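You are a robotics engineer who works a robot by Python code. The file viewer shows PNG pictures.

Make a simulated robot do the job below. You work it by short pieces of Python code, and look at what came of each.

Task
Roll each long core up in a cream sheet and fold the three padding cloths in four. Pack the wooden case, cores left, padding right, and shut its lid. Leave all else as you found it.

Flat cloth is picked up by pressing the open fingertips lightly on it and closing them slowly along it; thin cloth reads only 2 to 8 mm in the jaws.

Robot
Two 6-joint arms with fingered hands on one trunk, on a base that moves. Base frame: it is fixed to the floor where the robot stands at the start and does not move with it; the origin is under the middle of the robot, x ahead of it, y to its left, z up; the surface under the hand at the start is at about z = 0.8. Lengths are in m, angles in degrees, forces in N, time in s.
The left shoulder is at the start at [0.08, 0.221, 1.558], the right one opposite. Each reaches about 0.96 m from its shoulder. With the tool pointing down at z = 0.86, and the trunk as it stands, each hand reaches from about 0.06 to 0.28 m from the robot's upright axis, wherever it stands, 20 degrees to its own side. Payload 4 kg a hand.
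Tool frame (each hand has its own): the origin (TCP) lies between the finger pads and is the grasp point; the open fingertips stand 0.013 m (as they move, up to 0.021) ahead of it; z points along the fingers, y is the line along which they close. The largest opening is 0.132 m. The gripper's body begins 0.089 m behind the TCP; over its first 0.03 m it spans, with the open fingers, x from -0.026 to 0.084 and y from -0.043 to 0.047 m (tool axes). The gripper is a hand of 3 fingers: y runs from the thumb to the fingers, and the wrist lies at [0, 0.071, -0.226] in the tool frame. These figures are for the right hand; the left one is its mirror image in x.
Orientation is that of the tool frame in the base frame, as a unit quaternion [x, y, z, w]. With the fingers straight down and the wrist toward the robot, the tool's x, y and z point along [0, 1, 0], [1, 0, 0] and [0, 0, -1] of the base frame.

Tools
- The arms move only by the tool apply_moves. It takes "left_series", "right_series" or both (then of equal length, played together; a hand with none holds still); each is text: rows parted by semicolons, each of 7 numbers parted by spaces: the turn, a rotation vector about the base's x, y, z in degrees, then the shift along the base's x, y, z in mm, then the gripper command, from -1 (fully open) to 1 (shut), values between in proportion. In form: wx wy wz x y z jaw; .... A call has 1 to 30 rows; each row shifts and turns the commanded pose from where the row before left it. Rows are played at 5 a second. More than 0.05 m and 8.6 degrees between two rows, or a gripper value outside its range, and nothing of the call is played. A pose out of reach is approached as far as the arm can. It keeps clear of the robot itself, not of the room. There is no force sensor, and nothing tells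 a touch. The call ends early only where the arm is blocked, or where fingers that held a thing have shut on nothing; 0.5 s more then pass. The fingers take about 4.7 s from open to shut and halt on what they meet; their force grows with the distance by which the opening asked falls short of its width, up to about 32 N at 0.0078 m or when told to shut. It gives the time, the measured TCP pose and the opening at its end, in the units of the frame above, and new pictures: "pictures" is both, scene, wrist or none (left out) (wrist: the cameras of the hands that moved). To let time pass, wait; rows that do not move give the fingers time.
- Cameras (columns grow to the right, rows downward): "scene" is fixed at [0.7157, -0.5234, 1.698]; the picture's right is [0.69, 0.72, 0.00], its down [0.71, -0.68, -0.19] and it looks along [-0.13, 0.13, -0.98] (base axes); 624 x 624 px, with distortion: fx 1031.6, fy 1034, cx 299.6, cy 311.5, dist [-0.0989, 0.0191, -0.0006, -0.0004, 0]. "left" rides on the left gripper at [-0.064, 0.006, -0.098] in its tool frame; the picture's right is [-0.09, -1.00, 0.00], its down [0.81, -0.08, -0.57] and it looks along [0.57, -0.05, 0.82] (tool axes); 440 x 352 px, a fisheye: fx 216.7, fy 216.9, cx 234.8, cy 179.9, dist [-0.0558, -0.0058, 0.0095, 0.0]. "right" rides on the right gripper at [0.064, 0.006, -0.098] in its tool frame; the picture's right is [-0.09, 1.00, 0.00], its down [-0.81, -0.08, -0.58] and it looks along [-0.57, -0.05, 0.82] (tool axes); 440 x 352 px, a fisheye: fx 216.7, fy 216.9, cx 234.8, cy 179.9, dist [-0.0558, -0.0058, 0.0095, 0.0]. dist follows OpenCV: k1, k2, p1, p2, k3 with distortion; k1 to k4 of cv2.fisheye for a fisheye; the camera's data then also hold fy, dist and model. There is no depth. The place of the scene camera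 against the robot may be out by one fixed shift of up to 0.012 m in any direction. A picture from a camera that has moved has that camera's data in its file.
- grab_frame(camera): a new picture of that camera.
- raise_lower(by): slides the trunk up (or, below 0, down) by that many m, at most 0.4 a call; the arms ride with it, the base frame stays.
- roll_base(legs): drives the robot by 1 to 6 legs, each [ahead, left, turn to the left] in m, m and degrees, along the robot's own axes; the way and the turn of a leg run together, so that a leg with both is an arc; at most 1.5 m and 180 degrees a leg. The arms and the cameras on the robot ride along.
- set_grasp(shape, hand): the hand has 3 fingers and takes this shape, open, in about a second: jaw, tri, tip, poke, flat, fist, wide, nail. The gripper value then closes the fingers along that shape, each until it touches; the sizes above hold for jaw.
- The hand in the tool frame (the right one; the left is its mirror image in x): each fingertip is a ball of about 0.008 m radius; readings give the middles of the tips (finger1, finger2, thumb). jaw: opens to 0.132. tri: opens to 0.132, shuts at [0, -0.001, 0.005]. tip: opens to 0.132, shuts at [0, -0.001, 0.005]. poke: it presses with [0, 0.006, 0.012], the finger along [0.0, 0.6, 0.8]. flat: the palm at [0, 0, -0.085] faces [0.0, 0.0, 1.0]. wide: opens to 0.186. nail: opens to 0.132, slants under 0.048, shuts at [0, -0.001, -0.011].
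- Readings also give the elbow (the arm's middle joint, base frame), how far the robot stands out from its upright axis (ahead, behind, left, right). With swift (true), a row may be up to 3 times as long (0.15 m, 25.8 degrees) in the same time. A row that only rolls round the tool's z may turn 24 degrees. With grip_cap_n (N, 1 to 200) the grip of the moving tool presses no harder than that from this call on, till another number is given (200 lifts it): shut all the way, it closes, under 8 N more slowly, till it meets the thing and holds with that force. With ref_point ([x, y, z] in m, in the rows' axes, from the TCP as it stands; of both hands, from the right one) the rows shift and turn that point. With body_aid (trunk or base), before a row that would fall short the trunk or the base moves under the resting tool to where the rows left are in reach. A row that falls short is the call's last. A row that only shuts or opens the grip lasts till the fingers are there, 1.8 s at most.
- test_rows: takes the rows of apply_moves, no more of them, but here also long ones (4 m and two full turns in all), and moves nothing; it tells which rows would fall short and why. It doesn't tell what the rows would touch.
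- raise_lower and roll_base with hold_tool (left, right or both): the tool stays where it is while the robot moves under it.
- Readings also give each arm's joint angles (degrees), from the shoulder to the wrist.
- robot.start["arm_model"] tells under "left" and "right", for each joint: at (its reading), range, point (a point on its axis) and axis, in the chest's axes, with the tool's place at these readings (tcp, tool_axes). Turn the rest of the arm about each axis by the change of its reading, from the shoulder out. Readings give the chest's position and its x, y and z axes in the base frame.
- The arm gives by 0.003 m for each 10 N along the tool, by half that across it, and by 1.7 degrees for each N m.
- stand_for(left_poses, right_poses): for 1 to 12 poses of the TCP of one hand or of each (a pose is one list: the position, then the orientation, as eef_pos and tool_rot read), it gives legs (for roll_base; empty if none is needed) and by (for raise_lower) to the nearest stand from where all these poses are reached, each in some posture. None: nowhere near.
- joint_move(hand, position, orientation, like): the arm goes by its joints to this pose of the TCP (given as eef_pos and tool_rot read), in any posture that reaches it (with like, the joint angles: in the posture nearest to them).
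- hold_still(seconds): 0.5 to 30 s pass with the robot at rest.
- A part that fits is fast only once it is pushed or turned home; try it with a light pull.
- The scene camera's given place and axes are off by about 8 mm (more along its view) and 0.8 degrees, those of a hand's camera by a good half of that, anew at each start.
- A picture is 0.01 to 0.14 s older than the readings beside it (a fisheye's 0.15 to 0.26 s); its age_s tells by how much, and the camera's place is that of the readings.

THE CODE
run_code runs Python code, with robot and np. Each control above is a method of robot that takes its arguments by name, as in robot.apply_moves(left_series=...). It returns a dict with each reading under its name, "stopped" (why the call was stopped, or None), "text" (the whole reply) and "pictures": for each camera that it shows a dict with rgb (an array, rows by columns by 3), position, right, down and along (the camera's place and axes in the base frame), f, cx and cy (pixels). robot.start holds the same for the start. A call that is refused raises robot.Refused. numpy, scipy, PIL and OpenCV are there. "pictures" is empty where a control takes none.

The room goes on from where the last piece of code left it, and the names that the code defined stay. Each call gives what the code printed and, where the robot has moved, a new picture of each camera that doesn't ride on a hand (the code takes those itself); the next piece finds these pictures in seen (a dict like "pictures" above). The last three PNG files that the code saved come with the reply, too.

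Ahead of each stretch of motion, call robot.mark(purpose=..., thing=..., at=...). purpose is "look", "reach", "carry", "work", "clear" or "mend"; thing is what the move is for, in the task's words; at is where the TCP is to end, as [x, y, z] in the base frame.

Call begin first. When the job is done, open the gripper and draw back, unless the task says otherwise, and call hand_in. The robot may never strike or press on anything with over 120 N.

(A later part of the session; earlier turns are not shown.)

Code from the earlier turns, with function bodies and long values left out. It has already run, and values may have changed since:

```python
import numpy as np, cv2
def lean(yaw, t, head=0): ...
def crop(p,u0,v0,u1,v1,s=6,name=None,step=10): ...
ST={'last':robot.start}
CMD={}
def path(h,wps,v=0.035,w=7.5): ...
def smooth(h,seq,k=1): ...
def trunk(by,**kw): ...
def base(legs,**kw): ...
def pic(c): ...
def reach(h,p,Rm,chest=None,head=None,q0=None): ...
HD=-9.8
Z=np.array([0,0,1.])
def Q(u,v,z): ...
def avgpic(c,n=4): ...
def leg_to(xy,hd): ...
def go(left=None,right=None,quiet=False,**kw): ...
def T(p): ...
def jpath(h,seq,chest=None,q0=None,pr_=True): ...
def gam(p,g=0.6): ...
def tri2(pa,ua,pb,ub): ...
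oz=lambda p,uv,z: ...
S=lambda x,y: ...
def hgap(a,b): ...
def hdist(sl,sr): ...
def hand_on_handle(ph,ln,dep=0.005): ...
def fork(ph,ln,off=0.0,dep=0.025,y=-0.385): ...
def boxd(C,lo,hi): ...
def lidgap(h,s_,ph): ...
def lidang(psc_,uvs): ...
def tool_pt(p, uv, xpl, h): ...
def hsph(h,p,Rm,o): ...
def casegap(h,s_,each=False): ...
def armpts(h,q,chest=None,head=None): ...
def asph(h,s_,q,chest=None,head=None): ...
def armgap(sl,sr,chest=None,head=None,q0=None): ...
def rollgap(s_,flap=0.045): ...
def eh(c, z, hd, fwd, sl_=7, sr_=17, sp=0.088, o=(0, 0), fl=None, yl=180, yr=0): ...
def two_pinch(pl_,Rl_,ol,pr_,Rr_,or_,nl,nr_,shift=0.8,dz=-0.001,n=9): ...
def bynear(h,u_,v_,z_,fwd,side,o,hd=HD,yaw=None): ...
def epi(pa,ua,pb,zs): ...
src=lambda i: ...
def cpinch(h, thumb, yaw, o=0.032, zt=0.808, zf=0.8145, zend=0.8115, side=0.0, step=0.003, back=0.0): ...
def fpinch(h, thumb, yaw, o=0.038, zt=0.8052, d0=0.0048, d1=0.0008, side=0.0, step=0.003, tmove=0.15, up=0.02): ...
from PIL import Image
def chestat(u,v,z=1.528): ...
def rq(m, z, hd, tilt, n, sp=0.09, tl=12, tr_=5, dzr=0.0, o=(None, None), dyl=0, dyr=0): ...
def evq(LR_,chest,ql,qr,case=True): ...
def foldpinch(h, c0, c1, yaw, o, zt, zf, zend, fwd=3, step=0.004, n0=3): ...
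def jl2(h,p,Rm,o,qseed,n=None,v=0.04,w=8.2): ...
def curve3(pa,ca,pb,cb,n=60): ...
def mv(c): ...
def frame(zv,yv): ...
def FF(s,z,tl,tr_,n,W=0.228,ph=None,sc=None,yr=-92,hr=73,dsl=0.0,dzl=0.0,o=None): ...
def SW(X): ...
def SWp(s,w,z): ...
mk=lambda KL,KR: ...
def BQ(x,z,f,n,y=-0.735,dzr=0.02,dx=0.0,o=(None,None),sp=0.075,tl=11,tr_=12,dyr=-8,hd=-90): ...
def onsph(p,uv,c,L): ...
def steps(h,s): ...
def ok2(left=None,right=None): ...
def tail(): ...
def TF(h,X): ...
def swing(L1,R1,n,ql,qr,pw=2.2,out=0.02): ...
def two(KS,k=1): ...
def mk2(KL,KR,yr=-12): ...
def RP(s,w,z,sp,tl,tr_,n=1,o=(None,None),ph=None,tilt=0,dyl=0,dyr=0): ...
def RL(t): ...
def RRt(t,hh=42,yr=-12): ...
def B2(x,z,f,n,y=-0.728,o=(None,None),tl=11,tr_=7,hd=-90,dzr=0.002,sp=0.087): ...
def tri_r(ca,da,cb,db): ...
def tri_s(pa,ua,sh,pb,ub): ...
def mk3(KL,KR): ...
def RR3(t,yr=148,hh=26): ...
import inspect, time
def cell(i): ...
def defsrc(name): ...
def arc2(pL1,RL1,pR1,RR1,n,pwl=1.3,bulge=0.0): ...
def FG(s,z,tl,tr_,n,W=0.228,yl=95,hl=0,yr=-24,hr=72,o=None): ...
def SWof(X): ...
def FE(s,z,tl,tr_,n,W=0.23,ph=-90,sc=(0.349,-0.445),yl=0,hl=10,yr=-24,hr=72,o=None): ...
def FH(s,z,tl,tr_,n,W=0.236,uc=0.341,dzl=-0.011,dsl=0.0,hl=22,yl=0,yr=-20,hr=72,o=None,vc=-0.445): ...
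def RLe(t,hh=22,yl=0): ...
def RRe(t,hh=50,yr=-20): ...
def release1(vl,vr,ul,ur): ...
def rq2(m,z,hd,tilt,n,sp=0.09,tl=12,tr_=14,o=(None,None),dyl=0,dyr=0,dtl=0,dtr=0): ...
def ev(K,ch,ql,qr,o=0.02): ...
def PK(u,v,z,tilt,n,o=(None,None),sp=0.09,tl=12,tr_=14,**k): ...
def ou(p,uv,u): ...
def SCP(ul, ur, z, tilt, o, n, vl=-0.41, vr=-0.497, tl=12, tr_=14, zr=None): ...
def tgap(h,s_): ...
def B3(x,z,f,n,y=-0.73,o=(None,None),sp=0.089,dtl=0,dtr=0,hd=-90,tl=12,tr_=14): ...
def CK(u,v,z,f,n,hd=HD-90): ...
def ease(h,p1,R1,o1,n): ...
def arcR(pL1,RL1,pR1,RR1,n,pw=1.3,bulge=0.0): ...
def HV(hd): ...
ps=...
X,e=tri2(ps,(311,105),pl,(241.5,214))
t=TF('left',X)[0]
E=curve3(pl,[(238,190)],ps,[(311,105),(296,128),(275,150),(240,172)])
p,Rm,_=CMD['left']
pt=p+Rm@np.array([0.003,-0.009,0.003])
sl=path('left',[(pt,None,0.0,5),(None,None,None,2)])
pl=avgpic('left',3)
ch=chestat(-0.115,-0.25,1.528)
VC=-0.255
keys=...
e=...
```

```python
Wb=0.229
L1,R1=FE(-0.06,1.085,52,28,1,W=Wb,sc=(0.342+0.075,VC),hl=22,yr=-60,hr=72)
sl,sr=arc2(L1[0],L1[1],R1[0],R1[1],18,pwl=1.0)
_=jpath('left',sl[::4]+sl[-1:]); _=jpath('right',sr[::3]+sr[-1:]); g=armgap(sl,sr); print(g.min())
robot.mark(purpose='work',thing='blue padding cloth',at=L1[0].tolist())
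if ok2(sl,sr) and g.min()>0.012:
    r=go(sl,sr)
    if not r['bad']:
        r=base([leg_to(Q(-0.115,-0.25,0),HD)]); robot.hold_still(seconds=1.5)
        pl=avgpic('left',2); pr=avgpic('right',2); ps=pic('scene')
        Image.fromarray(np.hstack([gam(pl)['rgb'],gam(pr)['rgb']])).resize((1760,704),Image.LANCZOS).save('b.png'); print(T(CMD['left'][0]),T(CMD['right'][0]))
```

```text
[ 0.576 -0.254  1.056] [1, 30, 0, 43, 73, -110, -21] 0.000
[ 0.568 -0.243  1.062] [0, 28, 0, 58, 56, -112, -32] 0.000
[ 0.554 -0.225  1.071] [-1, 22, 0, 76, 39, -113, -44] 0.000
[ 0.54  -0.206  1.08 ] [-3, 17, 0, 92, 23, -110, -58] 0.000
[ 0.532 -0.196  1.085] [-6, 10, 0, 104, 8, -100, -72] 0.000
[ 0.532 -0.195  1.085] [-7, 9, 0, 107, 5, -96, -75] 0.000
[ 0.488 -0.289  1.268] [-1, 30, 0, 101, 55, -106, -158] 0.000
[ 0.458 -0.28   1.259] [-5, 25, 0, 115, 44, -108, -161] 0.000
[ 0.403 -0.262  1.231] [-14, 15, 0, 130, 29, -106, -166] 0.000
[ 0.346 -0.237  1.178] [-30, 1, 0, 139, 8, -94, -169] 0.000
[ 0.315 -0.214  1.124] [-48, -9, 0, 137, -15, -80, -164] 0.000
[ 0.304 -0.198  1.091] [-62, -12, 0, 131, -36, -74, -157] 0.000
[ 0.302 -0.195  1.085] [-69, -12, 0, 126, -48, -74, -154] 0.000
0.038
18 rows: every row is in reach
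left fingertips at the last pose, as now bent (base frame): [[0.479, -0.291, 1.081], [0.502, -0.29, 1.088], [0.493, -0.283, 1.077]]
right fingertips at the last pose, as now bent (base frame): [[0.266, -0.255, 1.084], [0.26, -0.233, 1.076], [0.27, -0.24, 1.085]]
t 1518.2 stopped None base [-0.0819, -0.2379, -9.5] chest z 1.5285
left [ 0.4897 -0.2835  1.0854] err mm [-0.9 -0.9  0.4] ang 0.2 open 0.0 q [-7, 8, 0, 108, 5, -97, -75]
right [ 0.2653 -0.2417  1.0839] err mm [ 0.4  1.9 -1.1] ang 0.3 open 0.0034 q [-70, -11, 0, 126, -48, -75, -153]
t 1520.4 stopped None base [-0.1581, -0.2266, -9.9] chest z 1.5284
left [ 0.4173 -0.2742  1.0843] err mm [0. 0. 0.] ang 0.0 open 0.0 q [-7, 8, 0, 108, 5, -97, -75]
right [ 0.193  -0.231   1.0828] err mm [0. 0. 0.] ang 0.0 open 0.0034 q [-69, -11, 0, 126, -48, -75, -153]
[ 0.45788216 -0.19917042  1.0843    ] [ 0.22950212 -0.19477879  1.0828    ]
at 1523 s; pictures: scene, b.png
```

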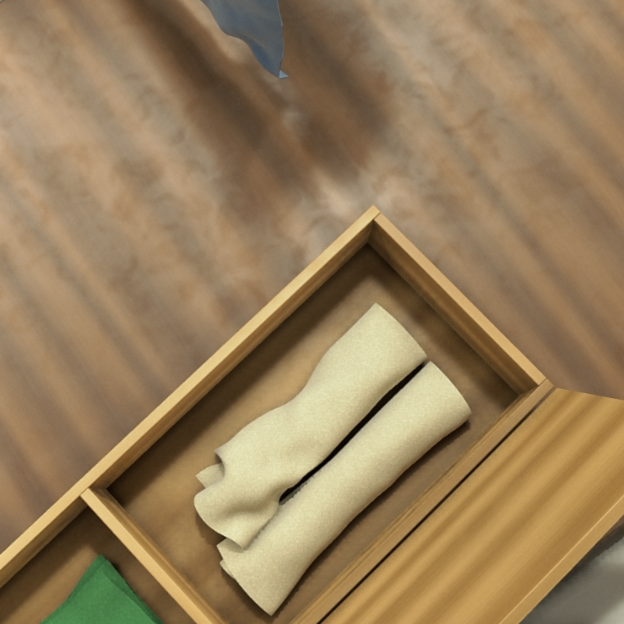

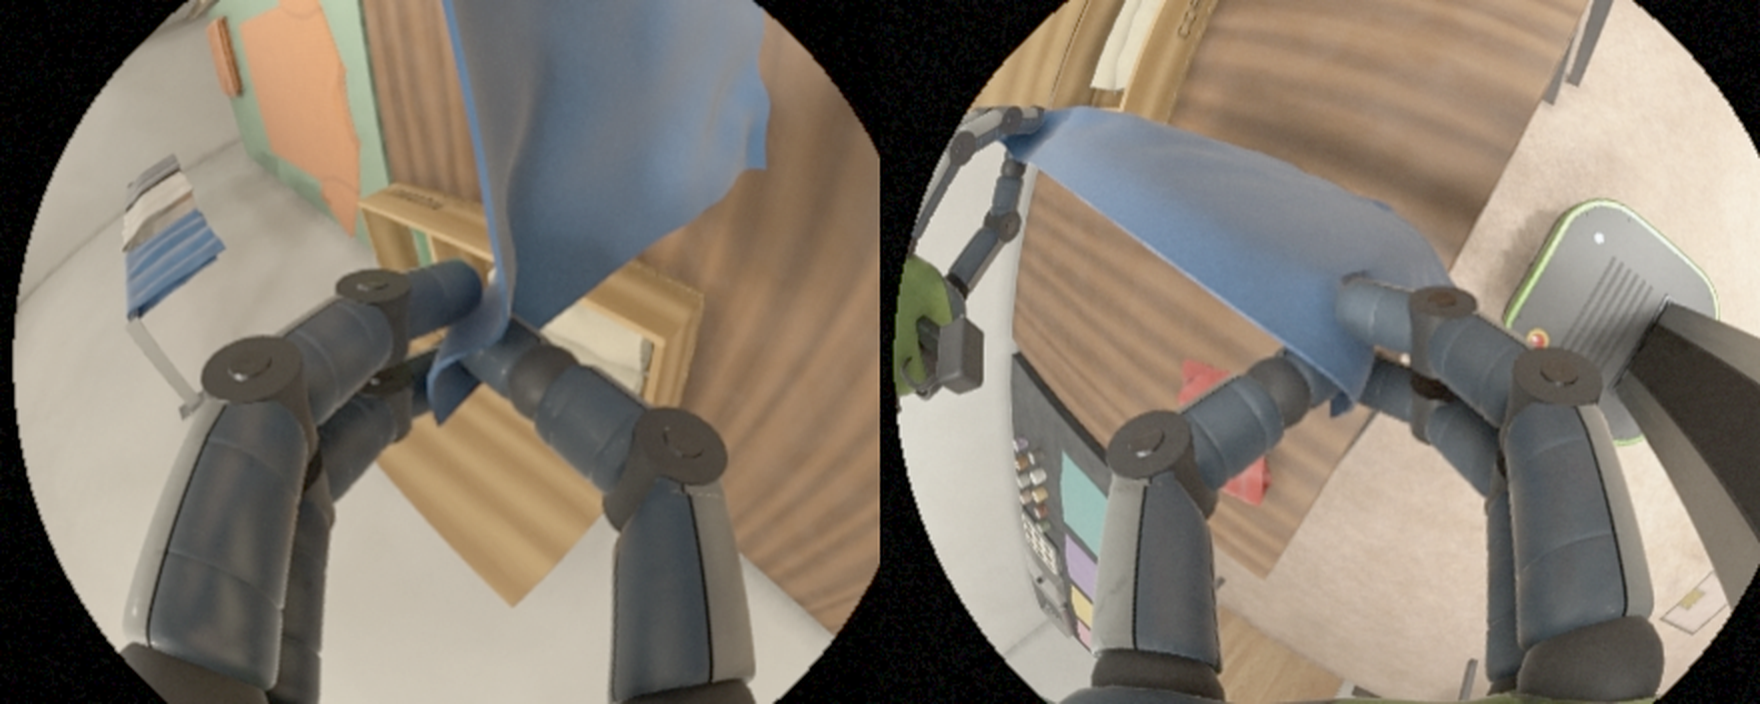

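```python
X,e=tri2(ps,(288,76),pl,(383,84)); print('BL',T(X).round(3),e,np.linalg.norm(X-CMD['left'][0]))
print(ST['last']['left_fingertips'],ST['last']['right_fingertips'])
```

```text
BL [ 0.469 -0.19   0.822] 0.002139966866151458 0.2627432316316711
[[-0.0121, 0.004, 0.0063], [0.0118, 0.0023, 0.0051], [-0.0005, -0.0061, 0.0044]] [[0.0122, 0.0035, 0.0035], [-0.0127, 0.0046, 0.0029], [0.0005, -0.0045, 0.0009]]
at 1523 s; pictures: none, as the robot has not moved
```

```python
kb=dict(W=0.228,uc=0.347,vc=VC,yr=-60)
KS=[FH(-0.058,1.072,50,28,3,dzl=0.008,**kb),FH(-0.062,1.056,48,28,3,dzl=0.008,**kb),FH(-0.022,1.036,42,26,3,dzl=0.008,**kb),FH(0.038,0.982,32,24,4,dzl=0.006,**kb),FH(0.092,0.934,26,22,4,dzl=0.004,**kb)]
sl,sr=two(KS); g=armgap(sl,sr); print(g.min())
if ok2(sl,sr) and g.min()>0.012:
    r=go(sl,sr); robot.hold_still(seconds=0.6)
    pl=avgpic('left',2); pr=avgpic('right',2); ps=pic('scene')
    Image.fromarray(np.hstack([gam(pl)['rgb'],gam(pr)['rgb']])).resize((1760,704),Image.LANCZOS).save('b.png')
```

```text
0.026
17 rows: every row is in reach
left fingertips at the last pose, as now bent (base frame): [[0.382, -0.426, 0.933], [0.405, -0.428, 0.937], [0.395, -0.417, 0.933]]
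right fingertips at the last pose, as now bent (base frame): [[0.169, -0.395, 0.934], [0.162, -0.373, 0.928], [0.173, -0.381, 0.935]]
t 1527.9 stopped None base [-0.158, -0.2266, -9.9] chest z 1.5284
left [ 0.3939 -0.4213  0.9387] err mm [-1.3 -0.9  0.7] ang 0.1 open 0.0 q [-32, 25, 0, 66, -18, -92, -54]
right [ 0.1681 -0.3822  0.9349] err mm [-2.4 -0.6  0.9] ang 0.2 open 0.0034 q [-43, -32, 0, 118, -37, -38, -153]
at 1528 s; pictures: scene, b.png
```

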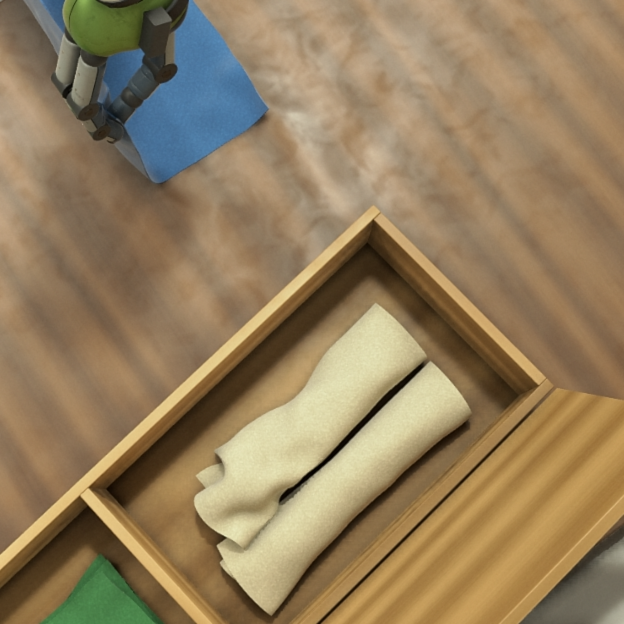

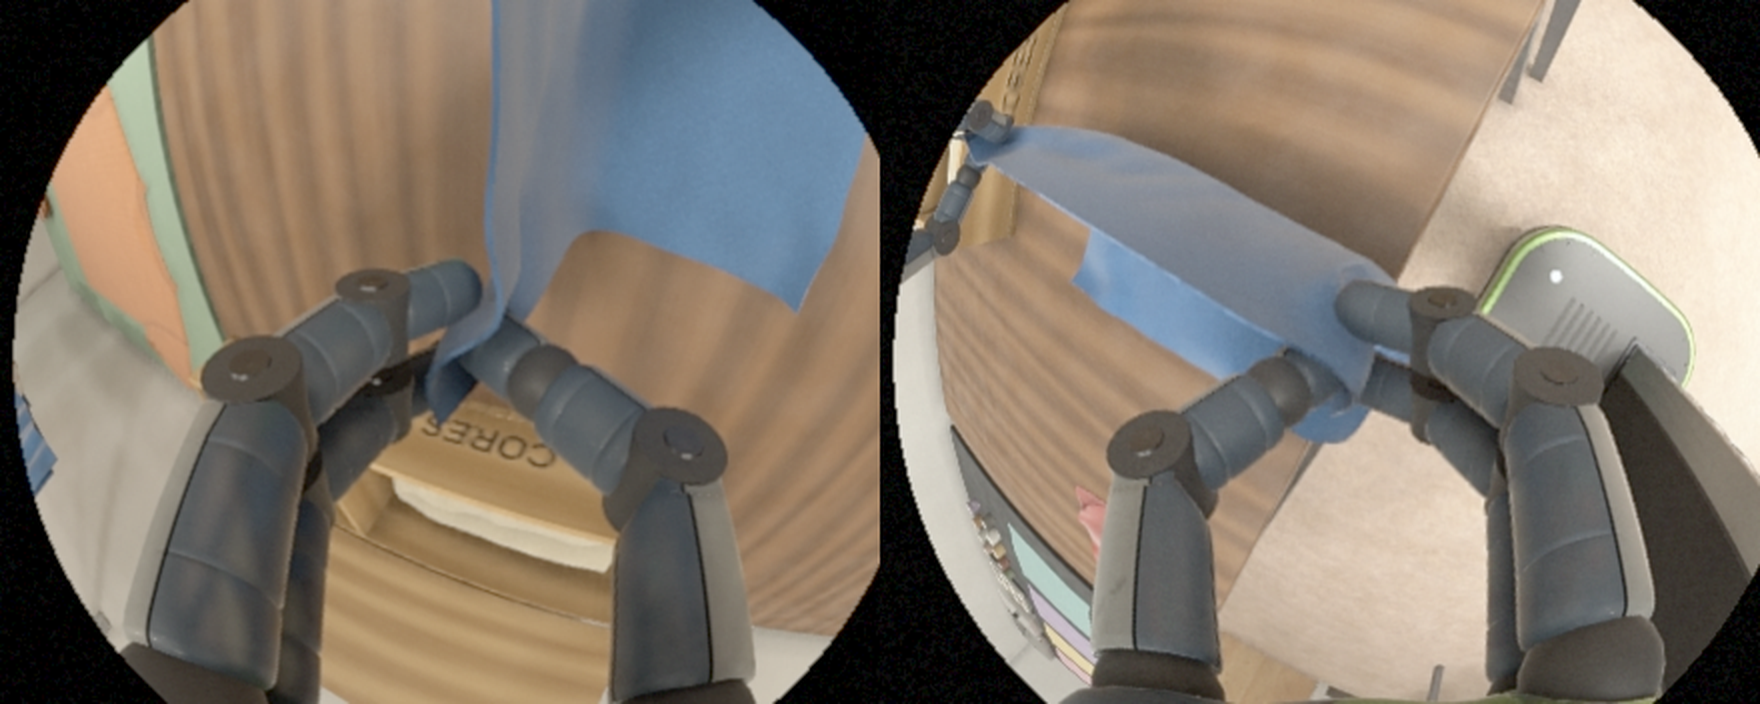

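```python
print('BL scene',T(oz(ps,(268,110),0.803)).round(3),'left',T(oz(pl,(398,156),0.803)).round(3),'right',T(oz(pr,(96,140),0.803)).round(3))
print('edge scene',T(oz(ps,(194,0),0.803)).round(3),'side',T(oz(ps,(165,181),0.803)).round(3),T(oz(pl,(300,116),0.803)).round(3))
for uv in [(150,178),(172,189),(210,218),(225,221),(240,212)]: print('R',T(oz(pr,uv,0.802)).round(3))
crop(gam(pr,.6),190,170,280,235,10,'a.png')
```

```text
BL scene [ 0.482 -0.219  0.803] left [ 0.48  -0.208  0.803] right [ 0.492 -0.213  0.803]
edge scene [ 0.35  -0.216  0.803] side [ 0.486 -0.334  0.803] [ 0.479 -0.333  0.803]
R [ 0.354 -0.215  0.802]
R [ 0.313 -0.221  0.802]
R [ 0.246 -0.214  0.802]
R [ 0.226 -0.223  0.802]
R [ 0.215 -0.248  0.802]
at 1528 s; pictures: a.png
```

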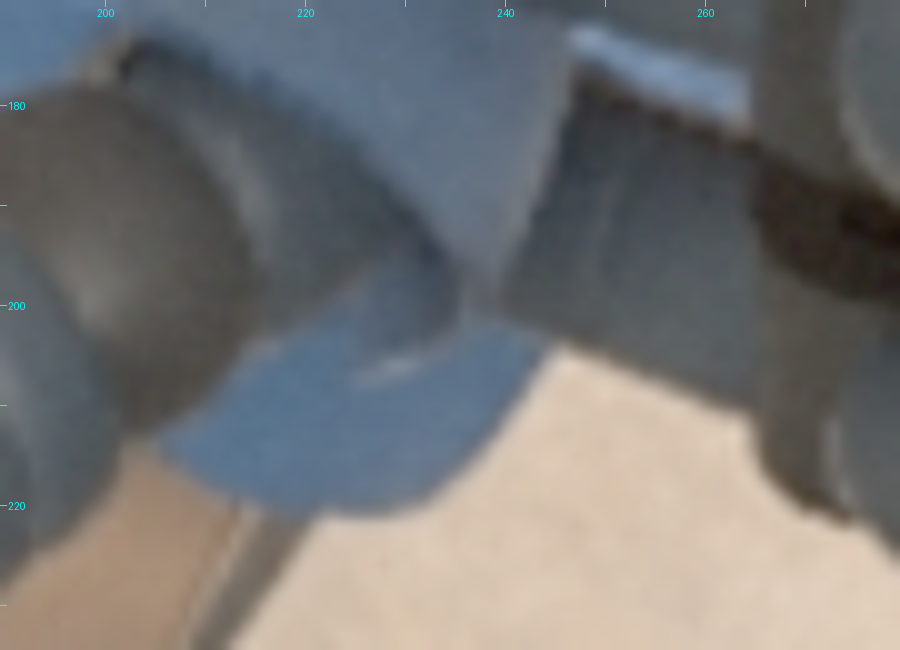

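```python
KS=[FH(0.104,0.912,26,22,2,dzl=0.002,**kb),FH(0.094,0.89,25,21,2,dzl=0,**kb),FH(0.060,0.868,24,20,3,dzl=0,**kb),FH(0.024,0.845,23,19,3,dzl=0,dsl=-0.002,W=0.228,uc=0.347,vc=VC,yr=-54),FH(0.0,0.83,22,18,3,dzl=0,dsl=-0.004,W=0.228,uc=0.347,vc=VC,yr=-48)]
sl,sr=two(KS); g=armgap(sl,sr); print(g.min()); _=jpath('right',sr[1::4])
if ok2(sl,sr) and g.min()>0.012:
    r=go(sl,sr); robot.hold_still(seconds=0.6)
    pl=avgpic('left',2); pr=avgpic('right',2); ps=pic('scene')
    Image.fromarray(np.hstack([gam(pl)['rgb'],gam(pr)['rgb']])).resize((1760,704),Image.LANCZOS).save('b.png')
```

```text
0.087
[ 0.233 -0.356  0.912] [-38, -32, 0, 113, -35, -32, -157] 0.000
[ 0.233 -0.326  0.875] [-44, -27, 0, 105, -42, -33, -146] 0.000
[ 0.233 -0.28   0.846] [-50, -21, 0, 97, -41, -33, -146] 0.000
13 rows: every row is in reach
left fingertips at the last pose, as now bent (base frame): [[0.398, -0.331, 0.825], [0.422, -0.333, 0.828], [0.412, -0.322, 0.825]]
right fingertips at the last pose, as now bent (base frame): [[0.188, -0.304, 0.831], [0.176, -0.284, 0.824], [0.189, -0.289, 0.831]]
t 1532.0 stopped None base [-0.158, -0.2267, -9.9] chest z 1.5284
left [ 0.4105 -0.3259  0.831 ] err mm [-1.1 -0.1  1. ] ang 0.2 open 0.0 q [-24, 24, 0, 50, -22, -76, -57]
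right [ 0.1844 -0.291   0.8308] err mm [-1.8 -0.1  0.8] ang 0.3 open 0.0034 q [-53, -18, 0, 93, -38, -32, -151]
at 1533 s; pictures: scene, b.png
```

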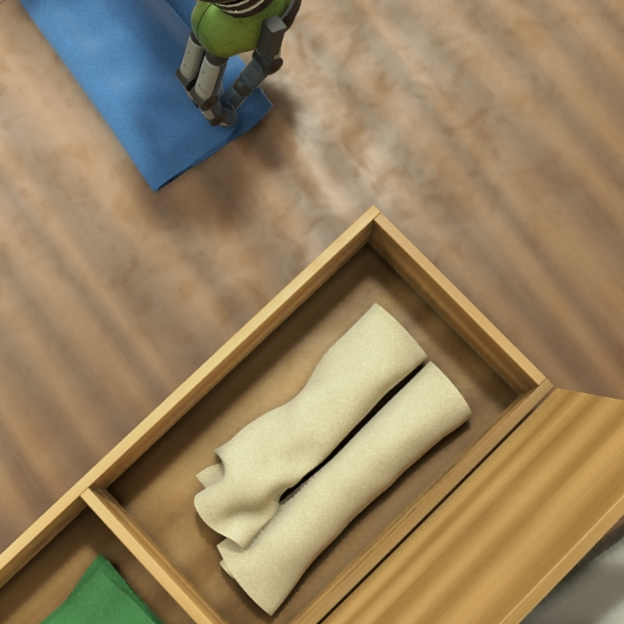

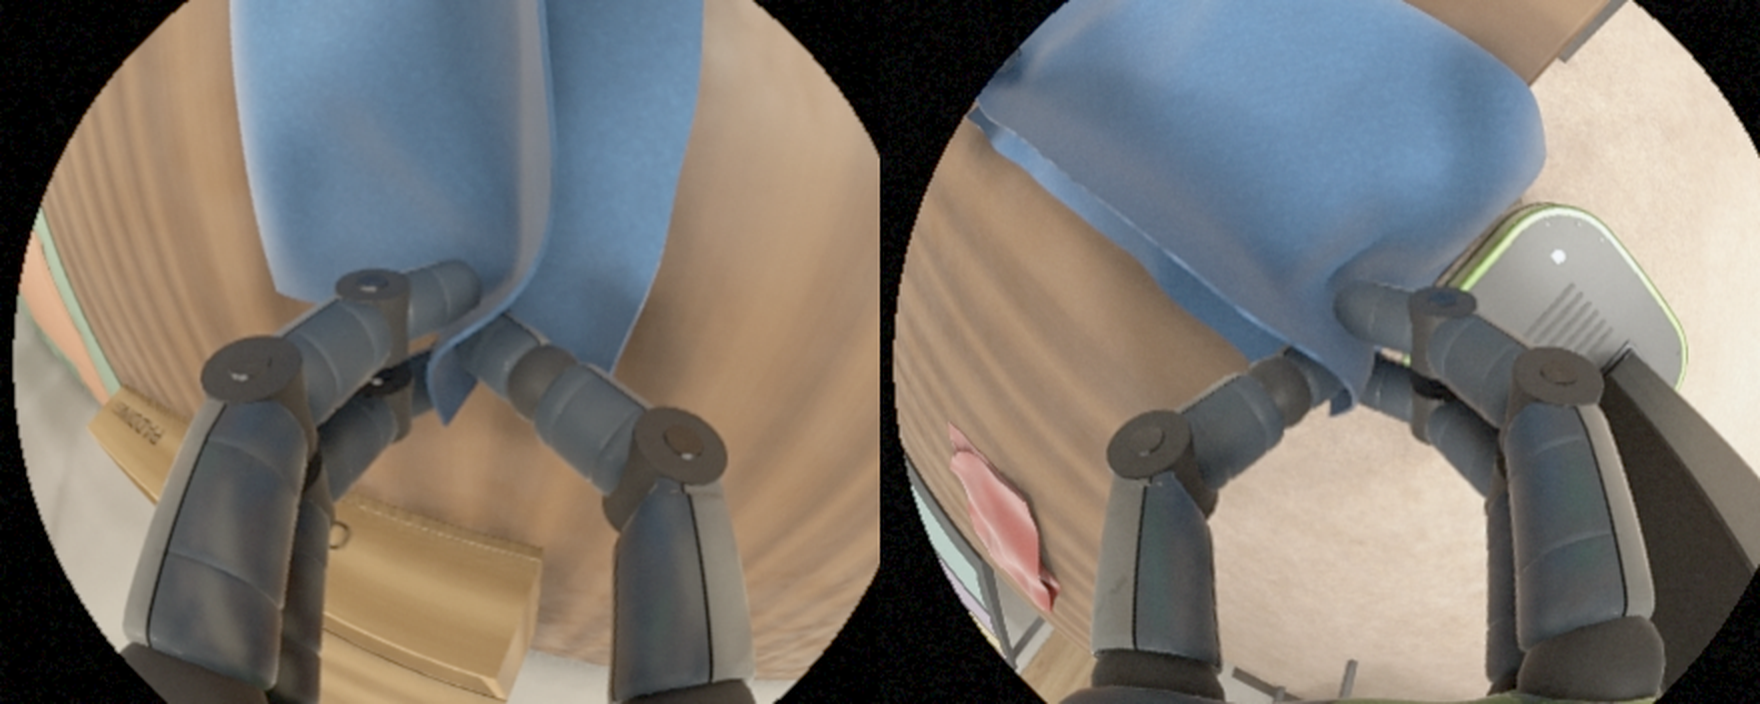

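```python
print('BL',T(oz(ps,(272,105),0.803)).round(3),'crease far',T(oz(ps,(157,190),0.807)).round(3),'crease mid',T(oz(ps,(20,0),0.807)).round(3))
print('L edge',T(oz(pl,(308,183),0.803)).round(3),T(oz(pl,(348,50),0.803)).round(3),'L crease',T(oz(pl,(138,146),0.81)).round(3))
print('R edge',T(oz(pr,(185,180),0.803)).round(3),T(oz(pr,(140,143),0.803)).round(3),'R crease',T(oz(pr,(322,42),0.808)).round(3),T(oz(pr,(270,3),0.808)).round(3)); print(T(CMD['left'][0]),T(CMD['right'][0]))
def release2(vl,vr,ul,ur):
    sl=path('left',[(Q(ul,vl,0.824),RLe(23),0.0,3),(None,None,0.010,1),(Q(ul,vl+0.016,0.825),RLe(17),0.026,4),(Q(ul,vl+0.052,0.825),RLe(12),0.028,5),(Q(ul+0.004,vl+0.068,0.85),None,None,2),(Q(ul,vl+0.07,0.895),RLe(14,30,-12),0.035,2)])
    sr=path('right',[(Q(ur,vr,0.824),RRe(18,62,-44),0.0,3),(None,None,0.008,1),(Q(ur,vr+0.014,0.825),RRe(15,56,-42),0.026,4),(Q(ur,vr+0.046,0.825),RRe(12,56,-42),0.028,5),(Q(ur-0.006,vr+0.052,0.85),None,None,2),(Q(ur-0.015,vr+0.02,0.895),RRe(14,70,-52),0.035,2)])
    return sl,sr
sl,sr=release2(-0.228,-0.233,0.461,0.233)
g=armgap(sl,sr); print(min(casegap('left',s) for s in sl),min(casegap('right',s) for s in sr),g); _=jpath('right',sr[2::3])
```

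```text
BL [ 0.48  -0.213  0.803] crease far [ 0.491 -0.345  0.807] crease mid [ 0.258 -0.353  0.807]
L edge [ 0.473 -0.21   0.803] [ 0.385 -0.209  0.803] L crease [ 0.479 -0.346  0.81 ]
R edge [ 0.254 -0.216  0.803] [ 0.3   -0.215  0.803] R crease [ 0.241 -0.35   0.808] [ 0.283 -0.352  0.808]
[ 0.461 -0.251  0.83 ] [ 0.233 -0.255  0.83 ]
0.005172735797870254 0.005658043490700315 [0.083 0.078 0.073 0.073 0.07  0.066 0.062 0.059 0.056 0.053 0.05  0.047
 0.044 0.035 0.028 0.031 0.036]
[ 0.233 -0.233  0.824] [-54, -13, 0, 89, -33, -35, -158] 0.000
[ 0.233 -0.226  0.824] [-53, -12, 0, 89, -28, -36, -163] 0.000
[ 0.233 -0.213  0.825] [-53, -10, 0, 88, -23, -38, -166] 0.000
[ 0.233 -0.193  0.825] [-54, -8, 0, 86, -22, -38, -166] 0.000
[ 0.227 -0.181  0.85 ] [-56, -8, 0, 91, -21, -43, -166] 0.000
at 1533 s; pictures: none, as the robot has not moved
```

```python
sl,sr=release2(-0.231,-0.235,0.461,0.233); g=armgap(sl,sr)
robot.mark(purpose='clear',thing='blue padding cloth',at=sr[-1][0].tolist())
if ok2(sl,sr) and g.min()>0.012:
    r=go(sl,sr); time.sleep(0.3)
    pl=avgpic('left',3); pr=avgpic('right',3); ps=avgpic('scene',2)
    Image.fromarray(np.hstack([gam(pl)['rgb'],gam(pr)['rgb']])).resize((1760,704),Image.LANCZOS).save('b.png')
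```

```text
17 rows: every row is in reach
left fingertips at the last pose, as now bent (base frame): [[0.413, -0.239, 0.888], [0.436, -0.246, 0.892], [0.428, -0.233, 0.891]]
right fingertips at the last pose, as now bent (base frame): [[0.179, -0.262, 0.895], [0.168, -0.241, 0.89], [0.18, -0.247, 0.895]]
t 1537.1 stopped None base [-0.158, -0.2267, -9.9] chest z 1.5284
left [ 0.4255 -0.2381  0.8952] err mm [-1.4 -1.   0.2] ang 0.2 open 0.0334 q [-19, 15, 0, 73, -31, -84, -78]
right [ 0.1768 -0.2486  0.8957] err mm [-1.4  0.4  0.7] ang 0.5 open 0.0322 q [-59, -16, 0, 104, -33, -48, -150]
at 1537 s; pictures: scene, b.png
```

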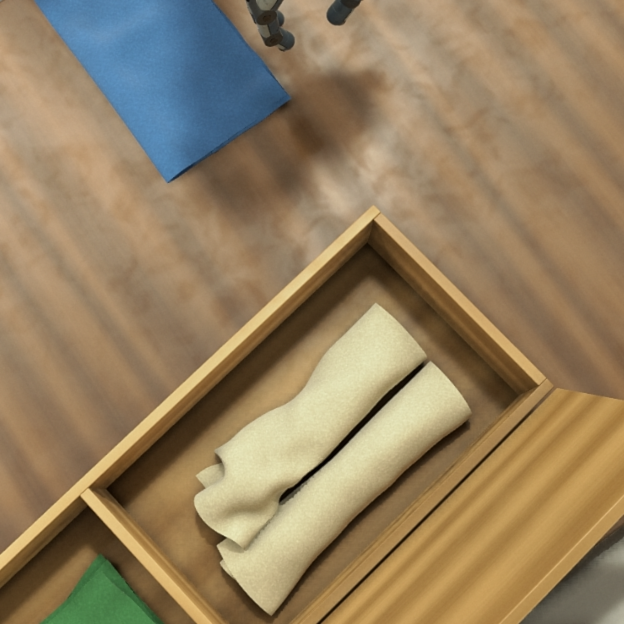

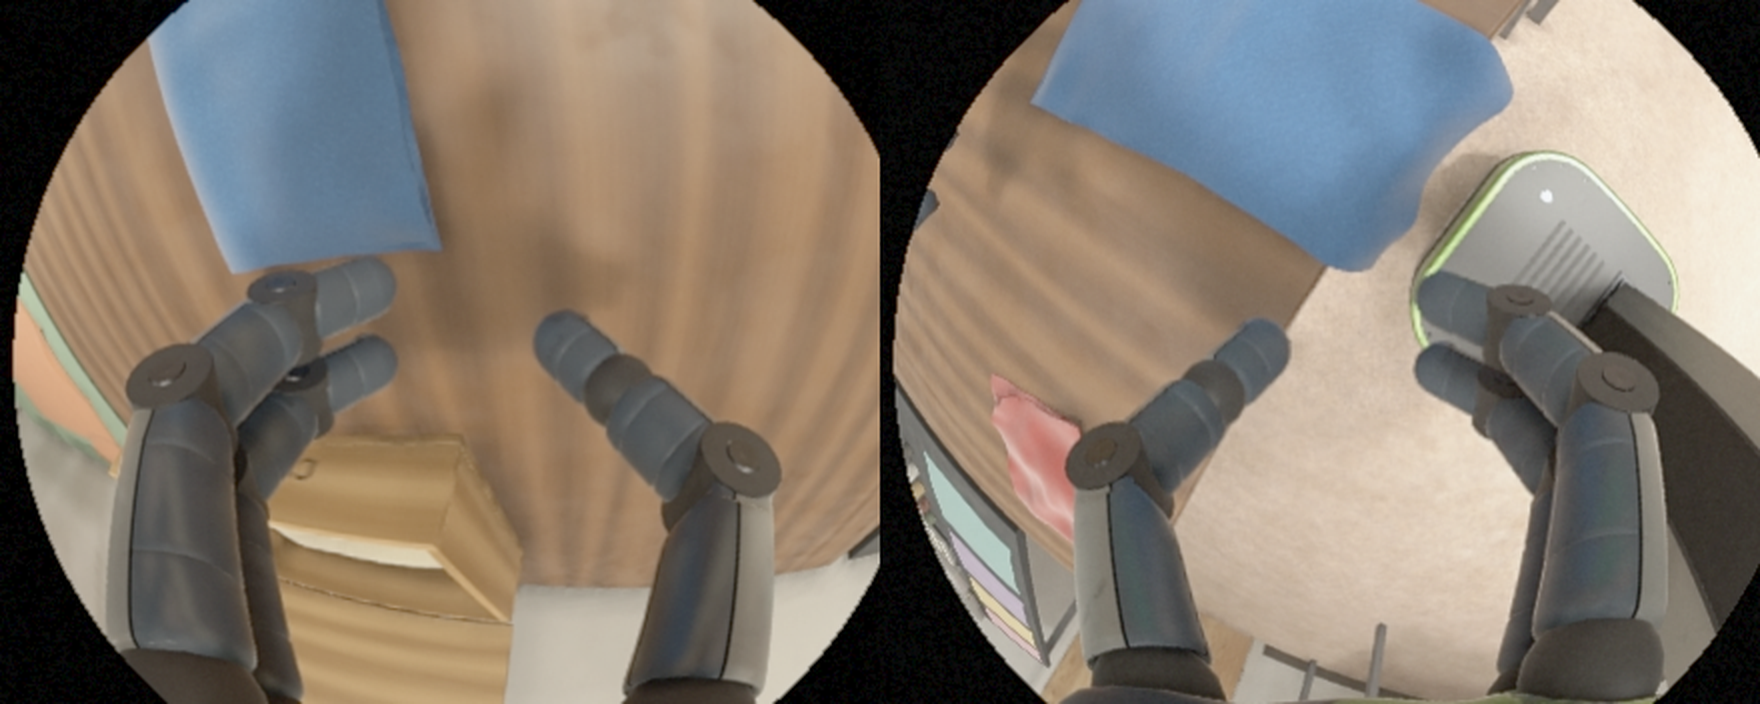

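```python
eo=T(oz(pr,(222,133),0.803)); ec=T(oz(pr,(306,20),0.807)); print(eo.round(3),ec.round(3),T(oz(pr,(238,135),0.79)).round(3),T(oz(pr,(316,48),0.79)).round(3))
vm=float((eo[1]+ec[1])/2); print(vm)
Lp,Rp=PK(0.18,vm,0.857,64,1,o=(0.055,0.055)); L2,R2=PK(0.20,vm,0.878,44,1,sp=0.13)
sr=smooth('right',path('right',[(Q(0.21,vm-0.04,0.90),lean(HD+140,16,HD+10),0.04,11),(Q(0.205,vm-0.07,0.895),lean(HD+65,26,HD+20),0.045,11),(R2[0],R2[1],0.05,10),(Rp[0],Rp[1],0.055,6)]),1)
sl=smooth('left',path('left',[(Q(0.43,vm+0.13,0.905),lean(HD-115,16,HD-55),0.04,12),(Q(0.32,vm+0.11,0.90),lean(HD-150,28,HD-30),0.045,12),(L2[0],L2[1],0.05,9),(Lp[0],Lp[1],0.055,5)]),1)
g=armgap(sl,sr); print(g.min(),min(tgap('left',s) for s in sl),min(tgap('right',s) for s in sr),steps('right',sr)); Lq=jpath('left',sl,pr_=False); Rq=jpath('right',sr,pr_=False); print(max(e for q,e in Lq),max(e for q,e in Rq),[np.round(q).astype(int).tolist() for q,e in Rq[::6]])
```

```text
[ 0.24  -0.202  0.803] [ 0.238 -0.342  0.807] [ 0.226 -0.206  0.79 ] [ 0.215 -0.328  0.79 ]
-0.2723534946638456
0.021 0.05617189418610522 0.06944530281277483 (np.float64(0.008891774880350846), np.float64(7.209612667209425))
7.298203861380694e-05 8.559302458328183e-05 [[-57, -17, 0, 104, -36, -49, -143], [-58, -20, 0, 106, -52, -69, -97], [-54, -21, 0, 108, -48, -89, -65], [-46, -21, 0, 109, -33, -100, -35], [-37, -25, 0, 112, -13, -95, -7], [-30, -32, 0, 111, 6, -75, 15], [-56, -35, 0, 102, -13, -47, 52]]
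at 1537 s; pictures: none, as the robot has not moved
```

```python
robot.mark(purpose='reach',thing='overhanging end of the blue padding cloth',at=(Rp[0]-0.065*Z).tolist())
if ok2(sl[:30],sr[:30]):
    r=go(sl,sr)
    if not r['bad']:
        trunk(-0.065); robot.hold_still(seconds=0.5)
        pl=avgpic('left',3); pr=avgpic('right',3)
        Image.fromarray(np.hstack([gam(pl)['rgb'],gam(pr)['rgb']])).resize((1760,704),Image.LANCZOS).save('b.png')
```

```text
30 rows: every row is in reach
left fingertips at the last pose, as now bent (base frame): [[0.186, -0.222, 0.865], [0.183, -0.246, 0.87], [0.227, -0.231, 0.897]]
right fingertips at the last pose, as now bent (base frame): [[0.159, -0.353, 0.895], [0.163, -0.376, 0.894], [0.123, -0.369, 0.861]]
t 1546.5 stopped None base [-0.158, -0.2267, -9.9] chest z 1.5284
left [ 0.1369 -0.2568  0.8575] err mm [-1.8 -2.1  0.5] ang 0.2 open 0.0535 q [-97, -16, 0, 61, -102, -98, -41]
right [ 0.1219 -0.344   0.858 ] err mm [-1.5 -0.6  1. ] ang 0.3 open 0.0551 q [-65, -35, 0, 99, -22, -47, 66]
t 1547.9 stopped None base [-0.158, -0.2266, -9.9] chest z 1.4634
left [ 0.1372 -0.2561  0.7926] err mm [0. 0. 0.] ang 0.0 open 0.0536 q [-97, -16, 0, 62, -102, -98, -41]
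right [ 0.1213 -0.3433  0.7927] err mm [0. 0. 0.] ang 0.0 open 0.0551 q [-66, -35, 0, 99, -22, -47, 66]
at 1548 s; pictures: scene, b.png
```

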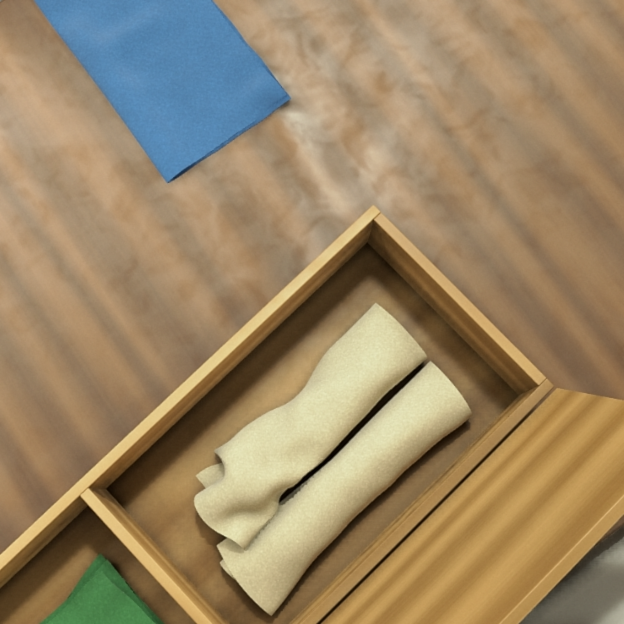

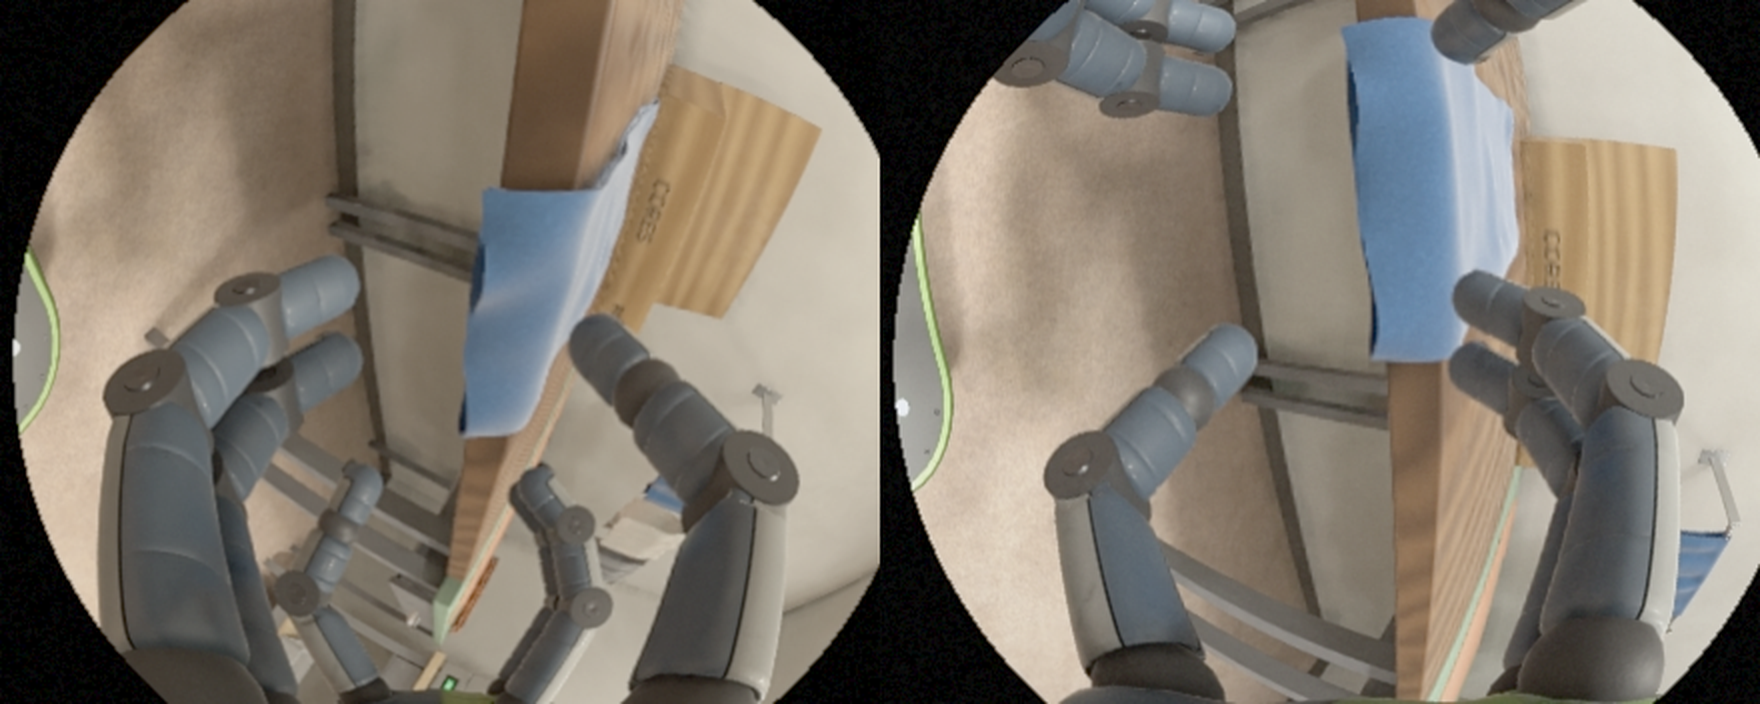

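```python
A,e=tri2(pl,(242,94.5),pr,(231,15)); B,e2_=tri2(pl,(231.5,218),pr,(246,180)); A=T(A);B=T(B); print(A.round(3),e,B.round(3),e2_)
for p,uv in [(pl,(286,82)),(pl,(252,80)),(pr,(281,195)),(pr,(255,195))]: print(uv,T(ou(p,uv,0.243)).round(3))
vl=float(A[1]-0.025); vr=vl-0.088; print(vl,vr,B[1])
kk=dict(vl=vl,vr=vr)
KS=[SCP(0.205,0.20,0.753,74,0.055,4,**kk),SCP(0.237,0.235,0.756,78,0.055,4,**kk),SCP(0.237,0.234,0.764,78,0.053,2,**kk),SCP(0.230,0.226,0.771,78,0.05,2,**kk),SCP(0.222,0.220,0.782,76,0.046,2,**kk),SCP(0.220,0.220,0.794,74,0.04,2,**kk),SCP(0.228,0.229,0.795,72,0.036,3,**kk)]
sl=path('left',[k[0] for k in KS]); sr=path('right',[k[1] for k in KS]); g=armgap(sl,sr); print(g.min(),min(tgap('left',s) for s in sl),min(tgap('right',s) for s in sr))
if abs(A[2]-0.773)<0.008 and abs(B[2]-0.775)<0.012 and ok2(sl,sr) and g.min()>0.012:
    r=go(sl,sr); robot.hold_still(seconds=0.5)
    pl=avgpic('left',3); pr=avgpic('right',3)
    Image.fromarray(np.hstack([gam(pl)['rgb'],gam(pr)['rgb']])).resize((1760,704),Image.LANCZOS).save('b.png')
```

```text
[ 0.226 -0.208  0.773] 0.0025015979646610077 [ 0.22  -0.338  0.778] 0.0008370636535490417
(286, 82) [ 0.243 -0.198  0.795]
(252, 80) [ 0.243 -0.203  0.771]
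(281, 195) [ 0.243 -0.358  0.798]
(255, 195) [ 0.243 -0.361  0.774]
-0.2333097849703568 -0.3213097849703568 -0.3380064506713498
0.02 0.002683522759429983 0.005308956672573091
19 rows: every row is in reach
left fingertips at the last pose, as now bent (base frame): [[0.187, -0.257, 0.786], [0.179, -0.28, 0.787], [0.203, -0.272, 0.855]]
right fingertips at the last pose, as now bent (base frame): [[0.19, -0.347, 0.854], [0.191, -0.37, 0.852], [0.168, -0.355, 0.786]]
t 1552.8 stopped None base [-0.158, -0.2266, -9.9] chest z 1.4634
left [ 0.188  -0.2685  0.8217] err mm [-0.5 -0.2  0.5] ang 0.5 open 0.035 q [-78, -14, 0, 59, -121, -92, -37]
right [ 0.1751 -0.3574  0.8213] err mm [ 0.  -0.1  0.4] ang 0.3 open 0.0354 q [-50, -33, 0, 99, -25, -40, 53]
at 1553 s; pictures: scene, b.png
```

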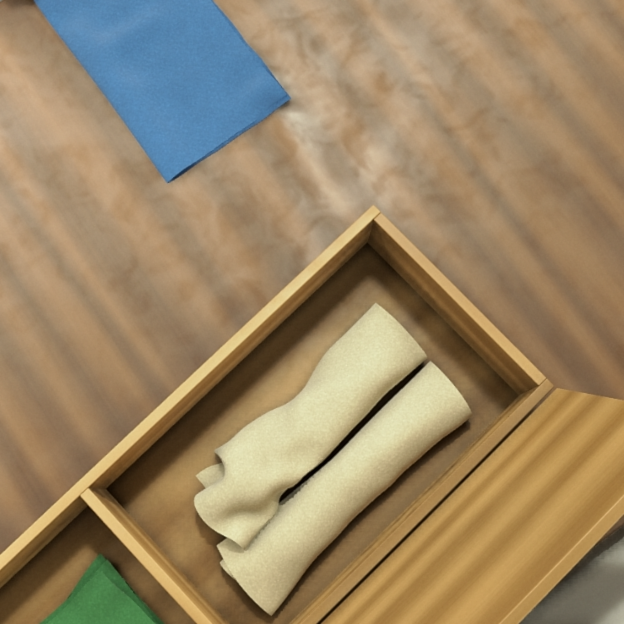

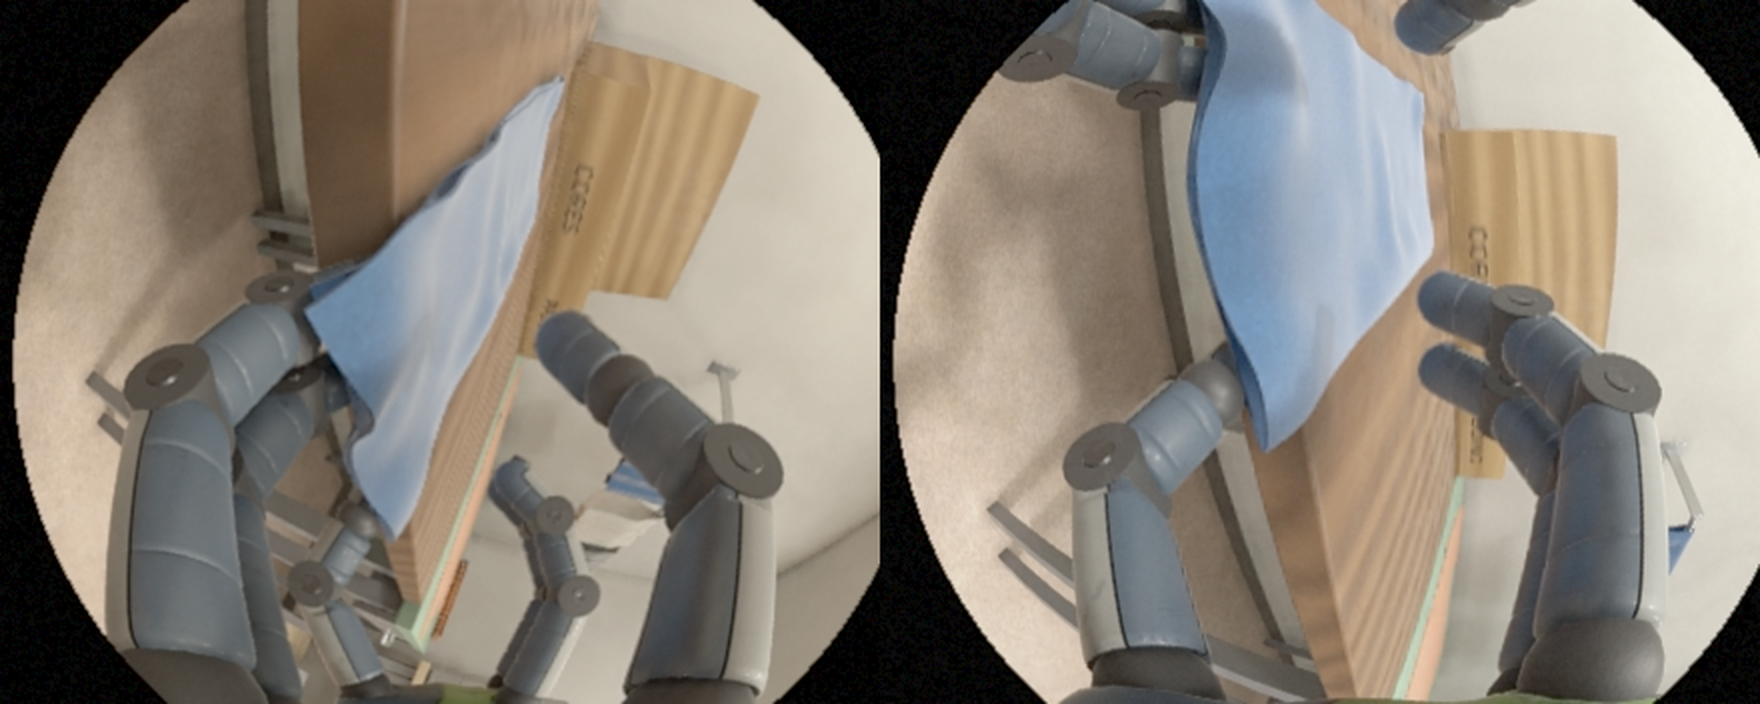

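```python
kk=dict(vl=vl+0.002,vr=vr+0.001)
KS=[SCP(0.228,0.229,0.798,72,0.004,7,**kk),SCP(0.228,0.229,0.800,72,0.0,2,**kk),SCP(0.228,0.229,0.800,72,0.0,2,**kk)]
sl=path('left',[k[0] for k in KS]); sr=path('right',[k[1] for k in KS])
r=go(sl,sr); print(ST['last']['left_fingertips'],ST['last']['right_fingertips'])
vm=float((T(CMD['left'][0])[1]+T(CMD['right'][0])[1])/2); print(vm,np.linalg.norm(CMD['left'][0]-CMD['right'][0]))
def CK(u,v,z,f,n,hd=HD-90,tl=12): return rq2(Q(u,v,0)[:2],z,hd,f,n,sp=0.089,tl=tl,tr_=14)
KS=[CK(0.224,vm,0.835,70,2),CK(0.25,vm,0.895,66,3),CK(0.305,vm,0.975,62,4),CK(0.375,vm-0.01,1.045,60,4),CK(0.40,vm-0.06,1.08,60,4,hd=HD-87,tl=13),CK(0.385,-0.478,1.082,60,6,hd=-90,tl=15)]
sl,sr=two(KS); g=armgap(sl,sr); print(g.min(),min(tgap('left',s) for s in sl),min(tgap('right',s) for s in sr))
robot.mark(purpose='carry',thing='blue padding cloth',at=B3(0.615,1.145,58,1)[1][0].tolist())
if not r['bad'] and ok2(sl,sr) and g.min()>0.012:
    r=go(sl,sr)
    if not r['bad']:
        trunk(0.065); robot.hold_still(seconds=0.5)
        pl=avgpic('left',2); pr=avgpic('right',2)
        Image.fromarray(np.hstack([gam(pl)['rgb'],gam(pr)['rgb']])).resize((1760,704),Image.LANCZOS).save('b.png')
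```

```text
t 1556.9 stopped None base [-0.158, -0.2266, -9.9] chest z 1.4634
left [ 0.1831 -0.2653  0.8088] err mm [-0.2  0.  -0.3] ang 0.3 open 0.0116 q [-80, -13, 0, 55, -119, -94, -35]
right [ 0.1697 -0.3549  0.809 ] err mm [-0.1  0.5  0.2] ang 0.2 open 0.0 q [-52, -32, 0, 97, -27, -39, 58]
[[-0.0125, 0.0094, 0.0037], [0.0131, 0.0083, 0.0039], [0.0001, -0.007, 0.001]] [[0.0125, 0.0025, 0.0053], [-0.0124, 0.0031, 0.0045], [0.0002, -0.0101, 0.0045]]
-0.2757738495345117 0.0910288872861407
0.02 0.009635262013899672 0.010931407837521657
23 rows: every row is in reach
left fingertips at the last pose, as now bent (base frame): [[0.299, -0.481, 1.071], [0.293, -0.504, 1.074], [0.302, -0.492, 1.087]]
right fingertips at the last pose, as now bent (base frame): [[0.301, -0.568, 1.084], [0.306, -0.591, 1.081], [0.297, -0.579, 1.071]]
t 1562.3 stopped None base [-0.158, -0.2266, -9.9] chest z 1.4634
left [ 0.2985 -0.4922  1.081 ] err mm [ 0.5 -0.1 -1. ] ang 0.4 open 0.0115 q [-65, 6, 0, 96, -96, -61, -90]
right [ 0.2988 -0.5803  1.0815] err mm [ 0.8  0.8 -0.5] ang 0.3 open 0.0 q [24, -4, 0, 130, 22, -114, -34]
t 1564.1 stopped None base [-0.158, -0.2266, -9.9] chest z 1.5285
left [ 0.2985 -0.4929  1.1457] err mm [0. 0. 0.] ang 0.0 open 0.0115 q [-65, 7, 0, 95, -96, -62, -90]
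right [ 0.2987 -0.5811  1.1458] err mm [0. 0. 0.] ang 0.0 open 0.0 q [24, -4, 0, 130, 22, -114, -34]
at 1565 s; pictures: scene, b.png
```

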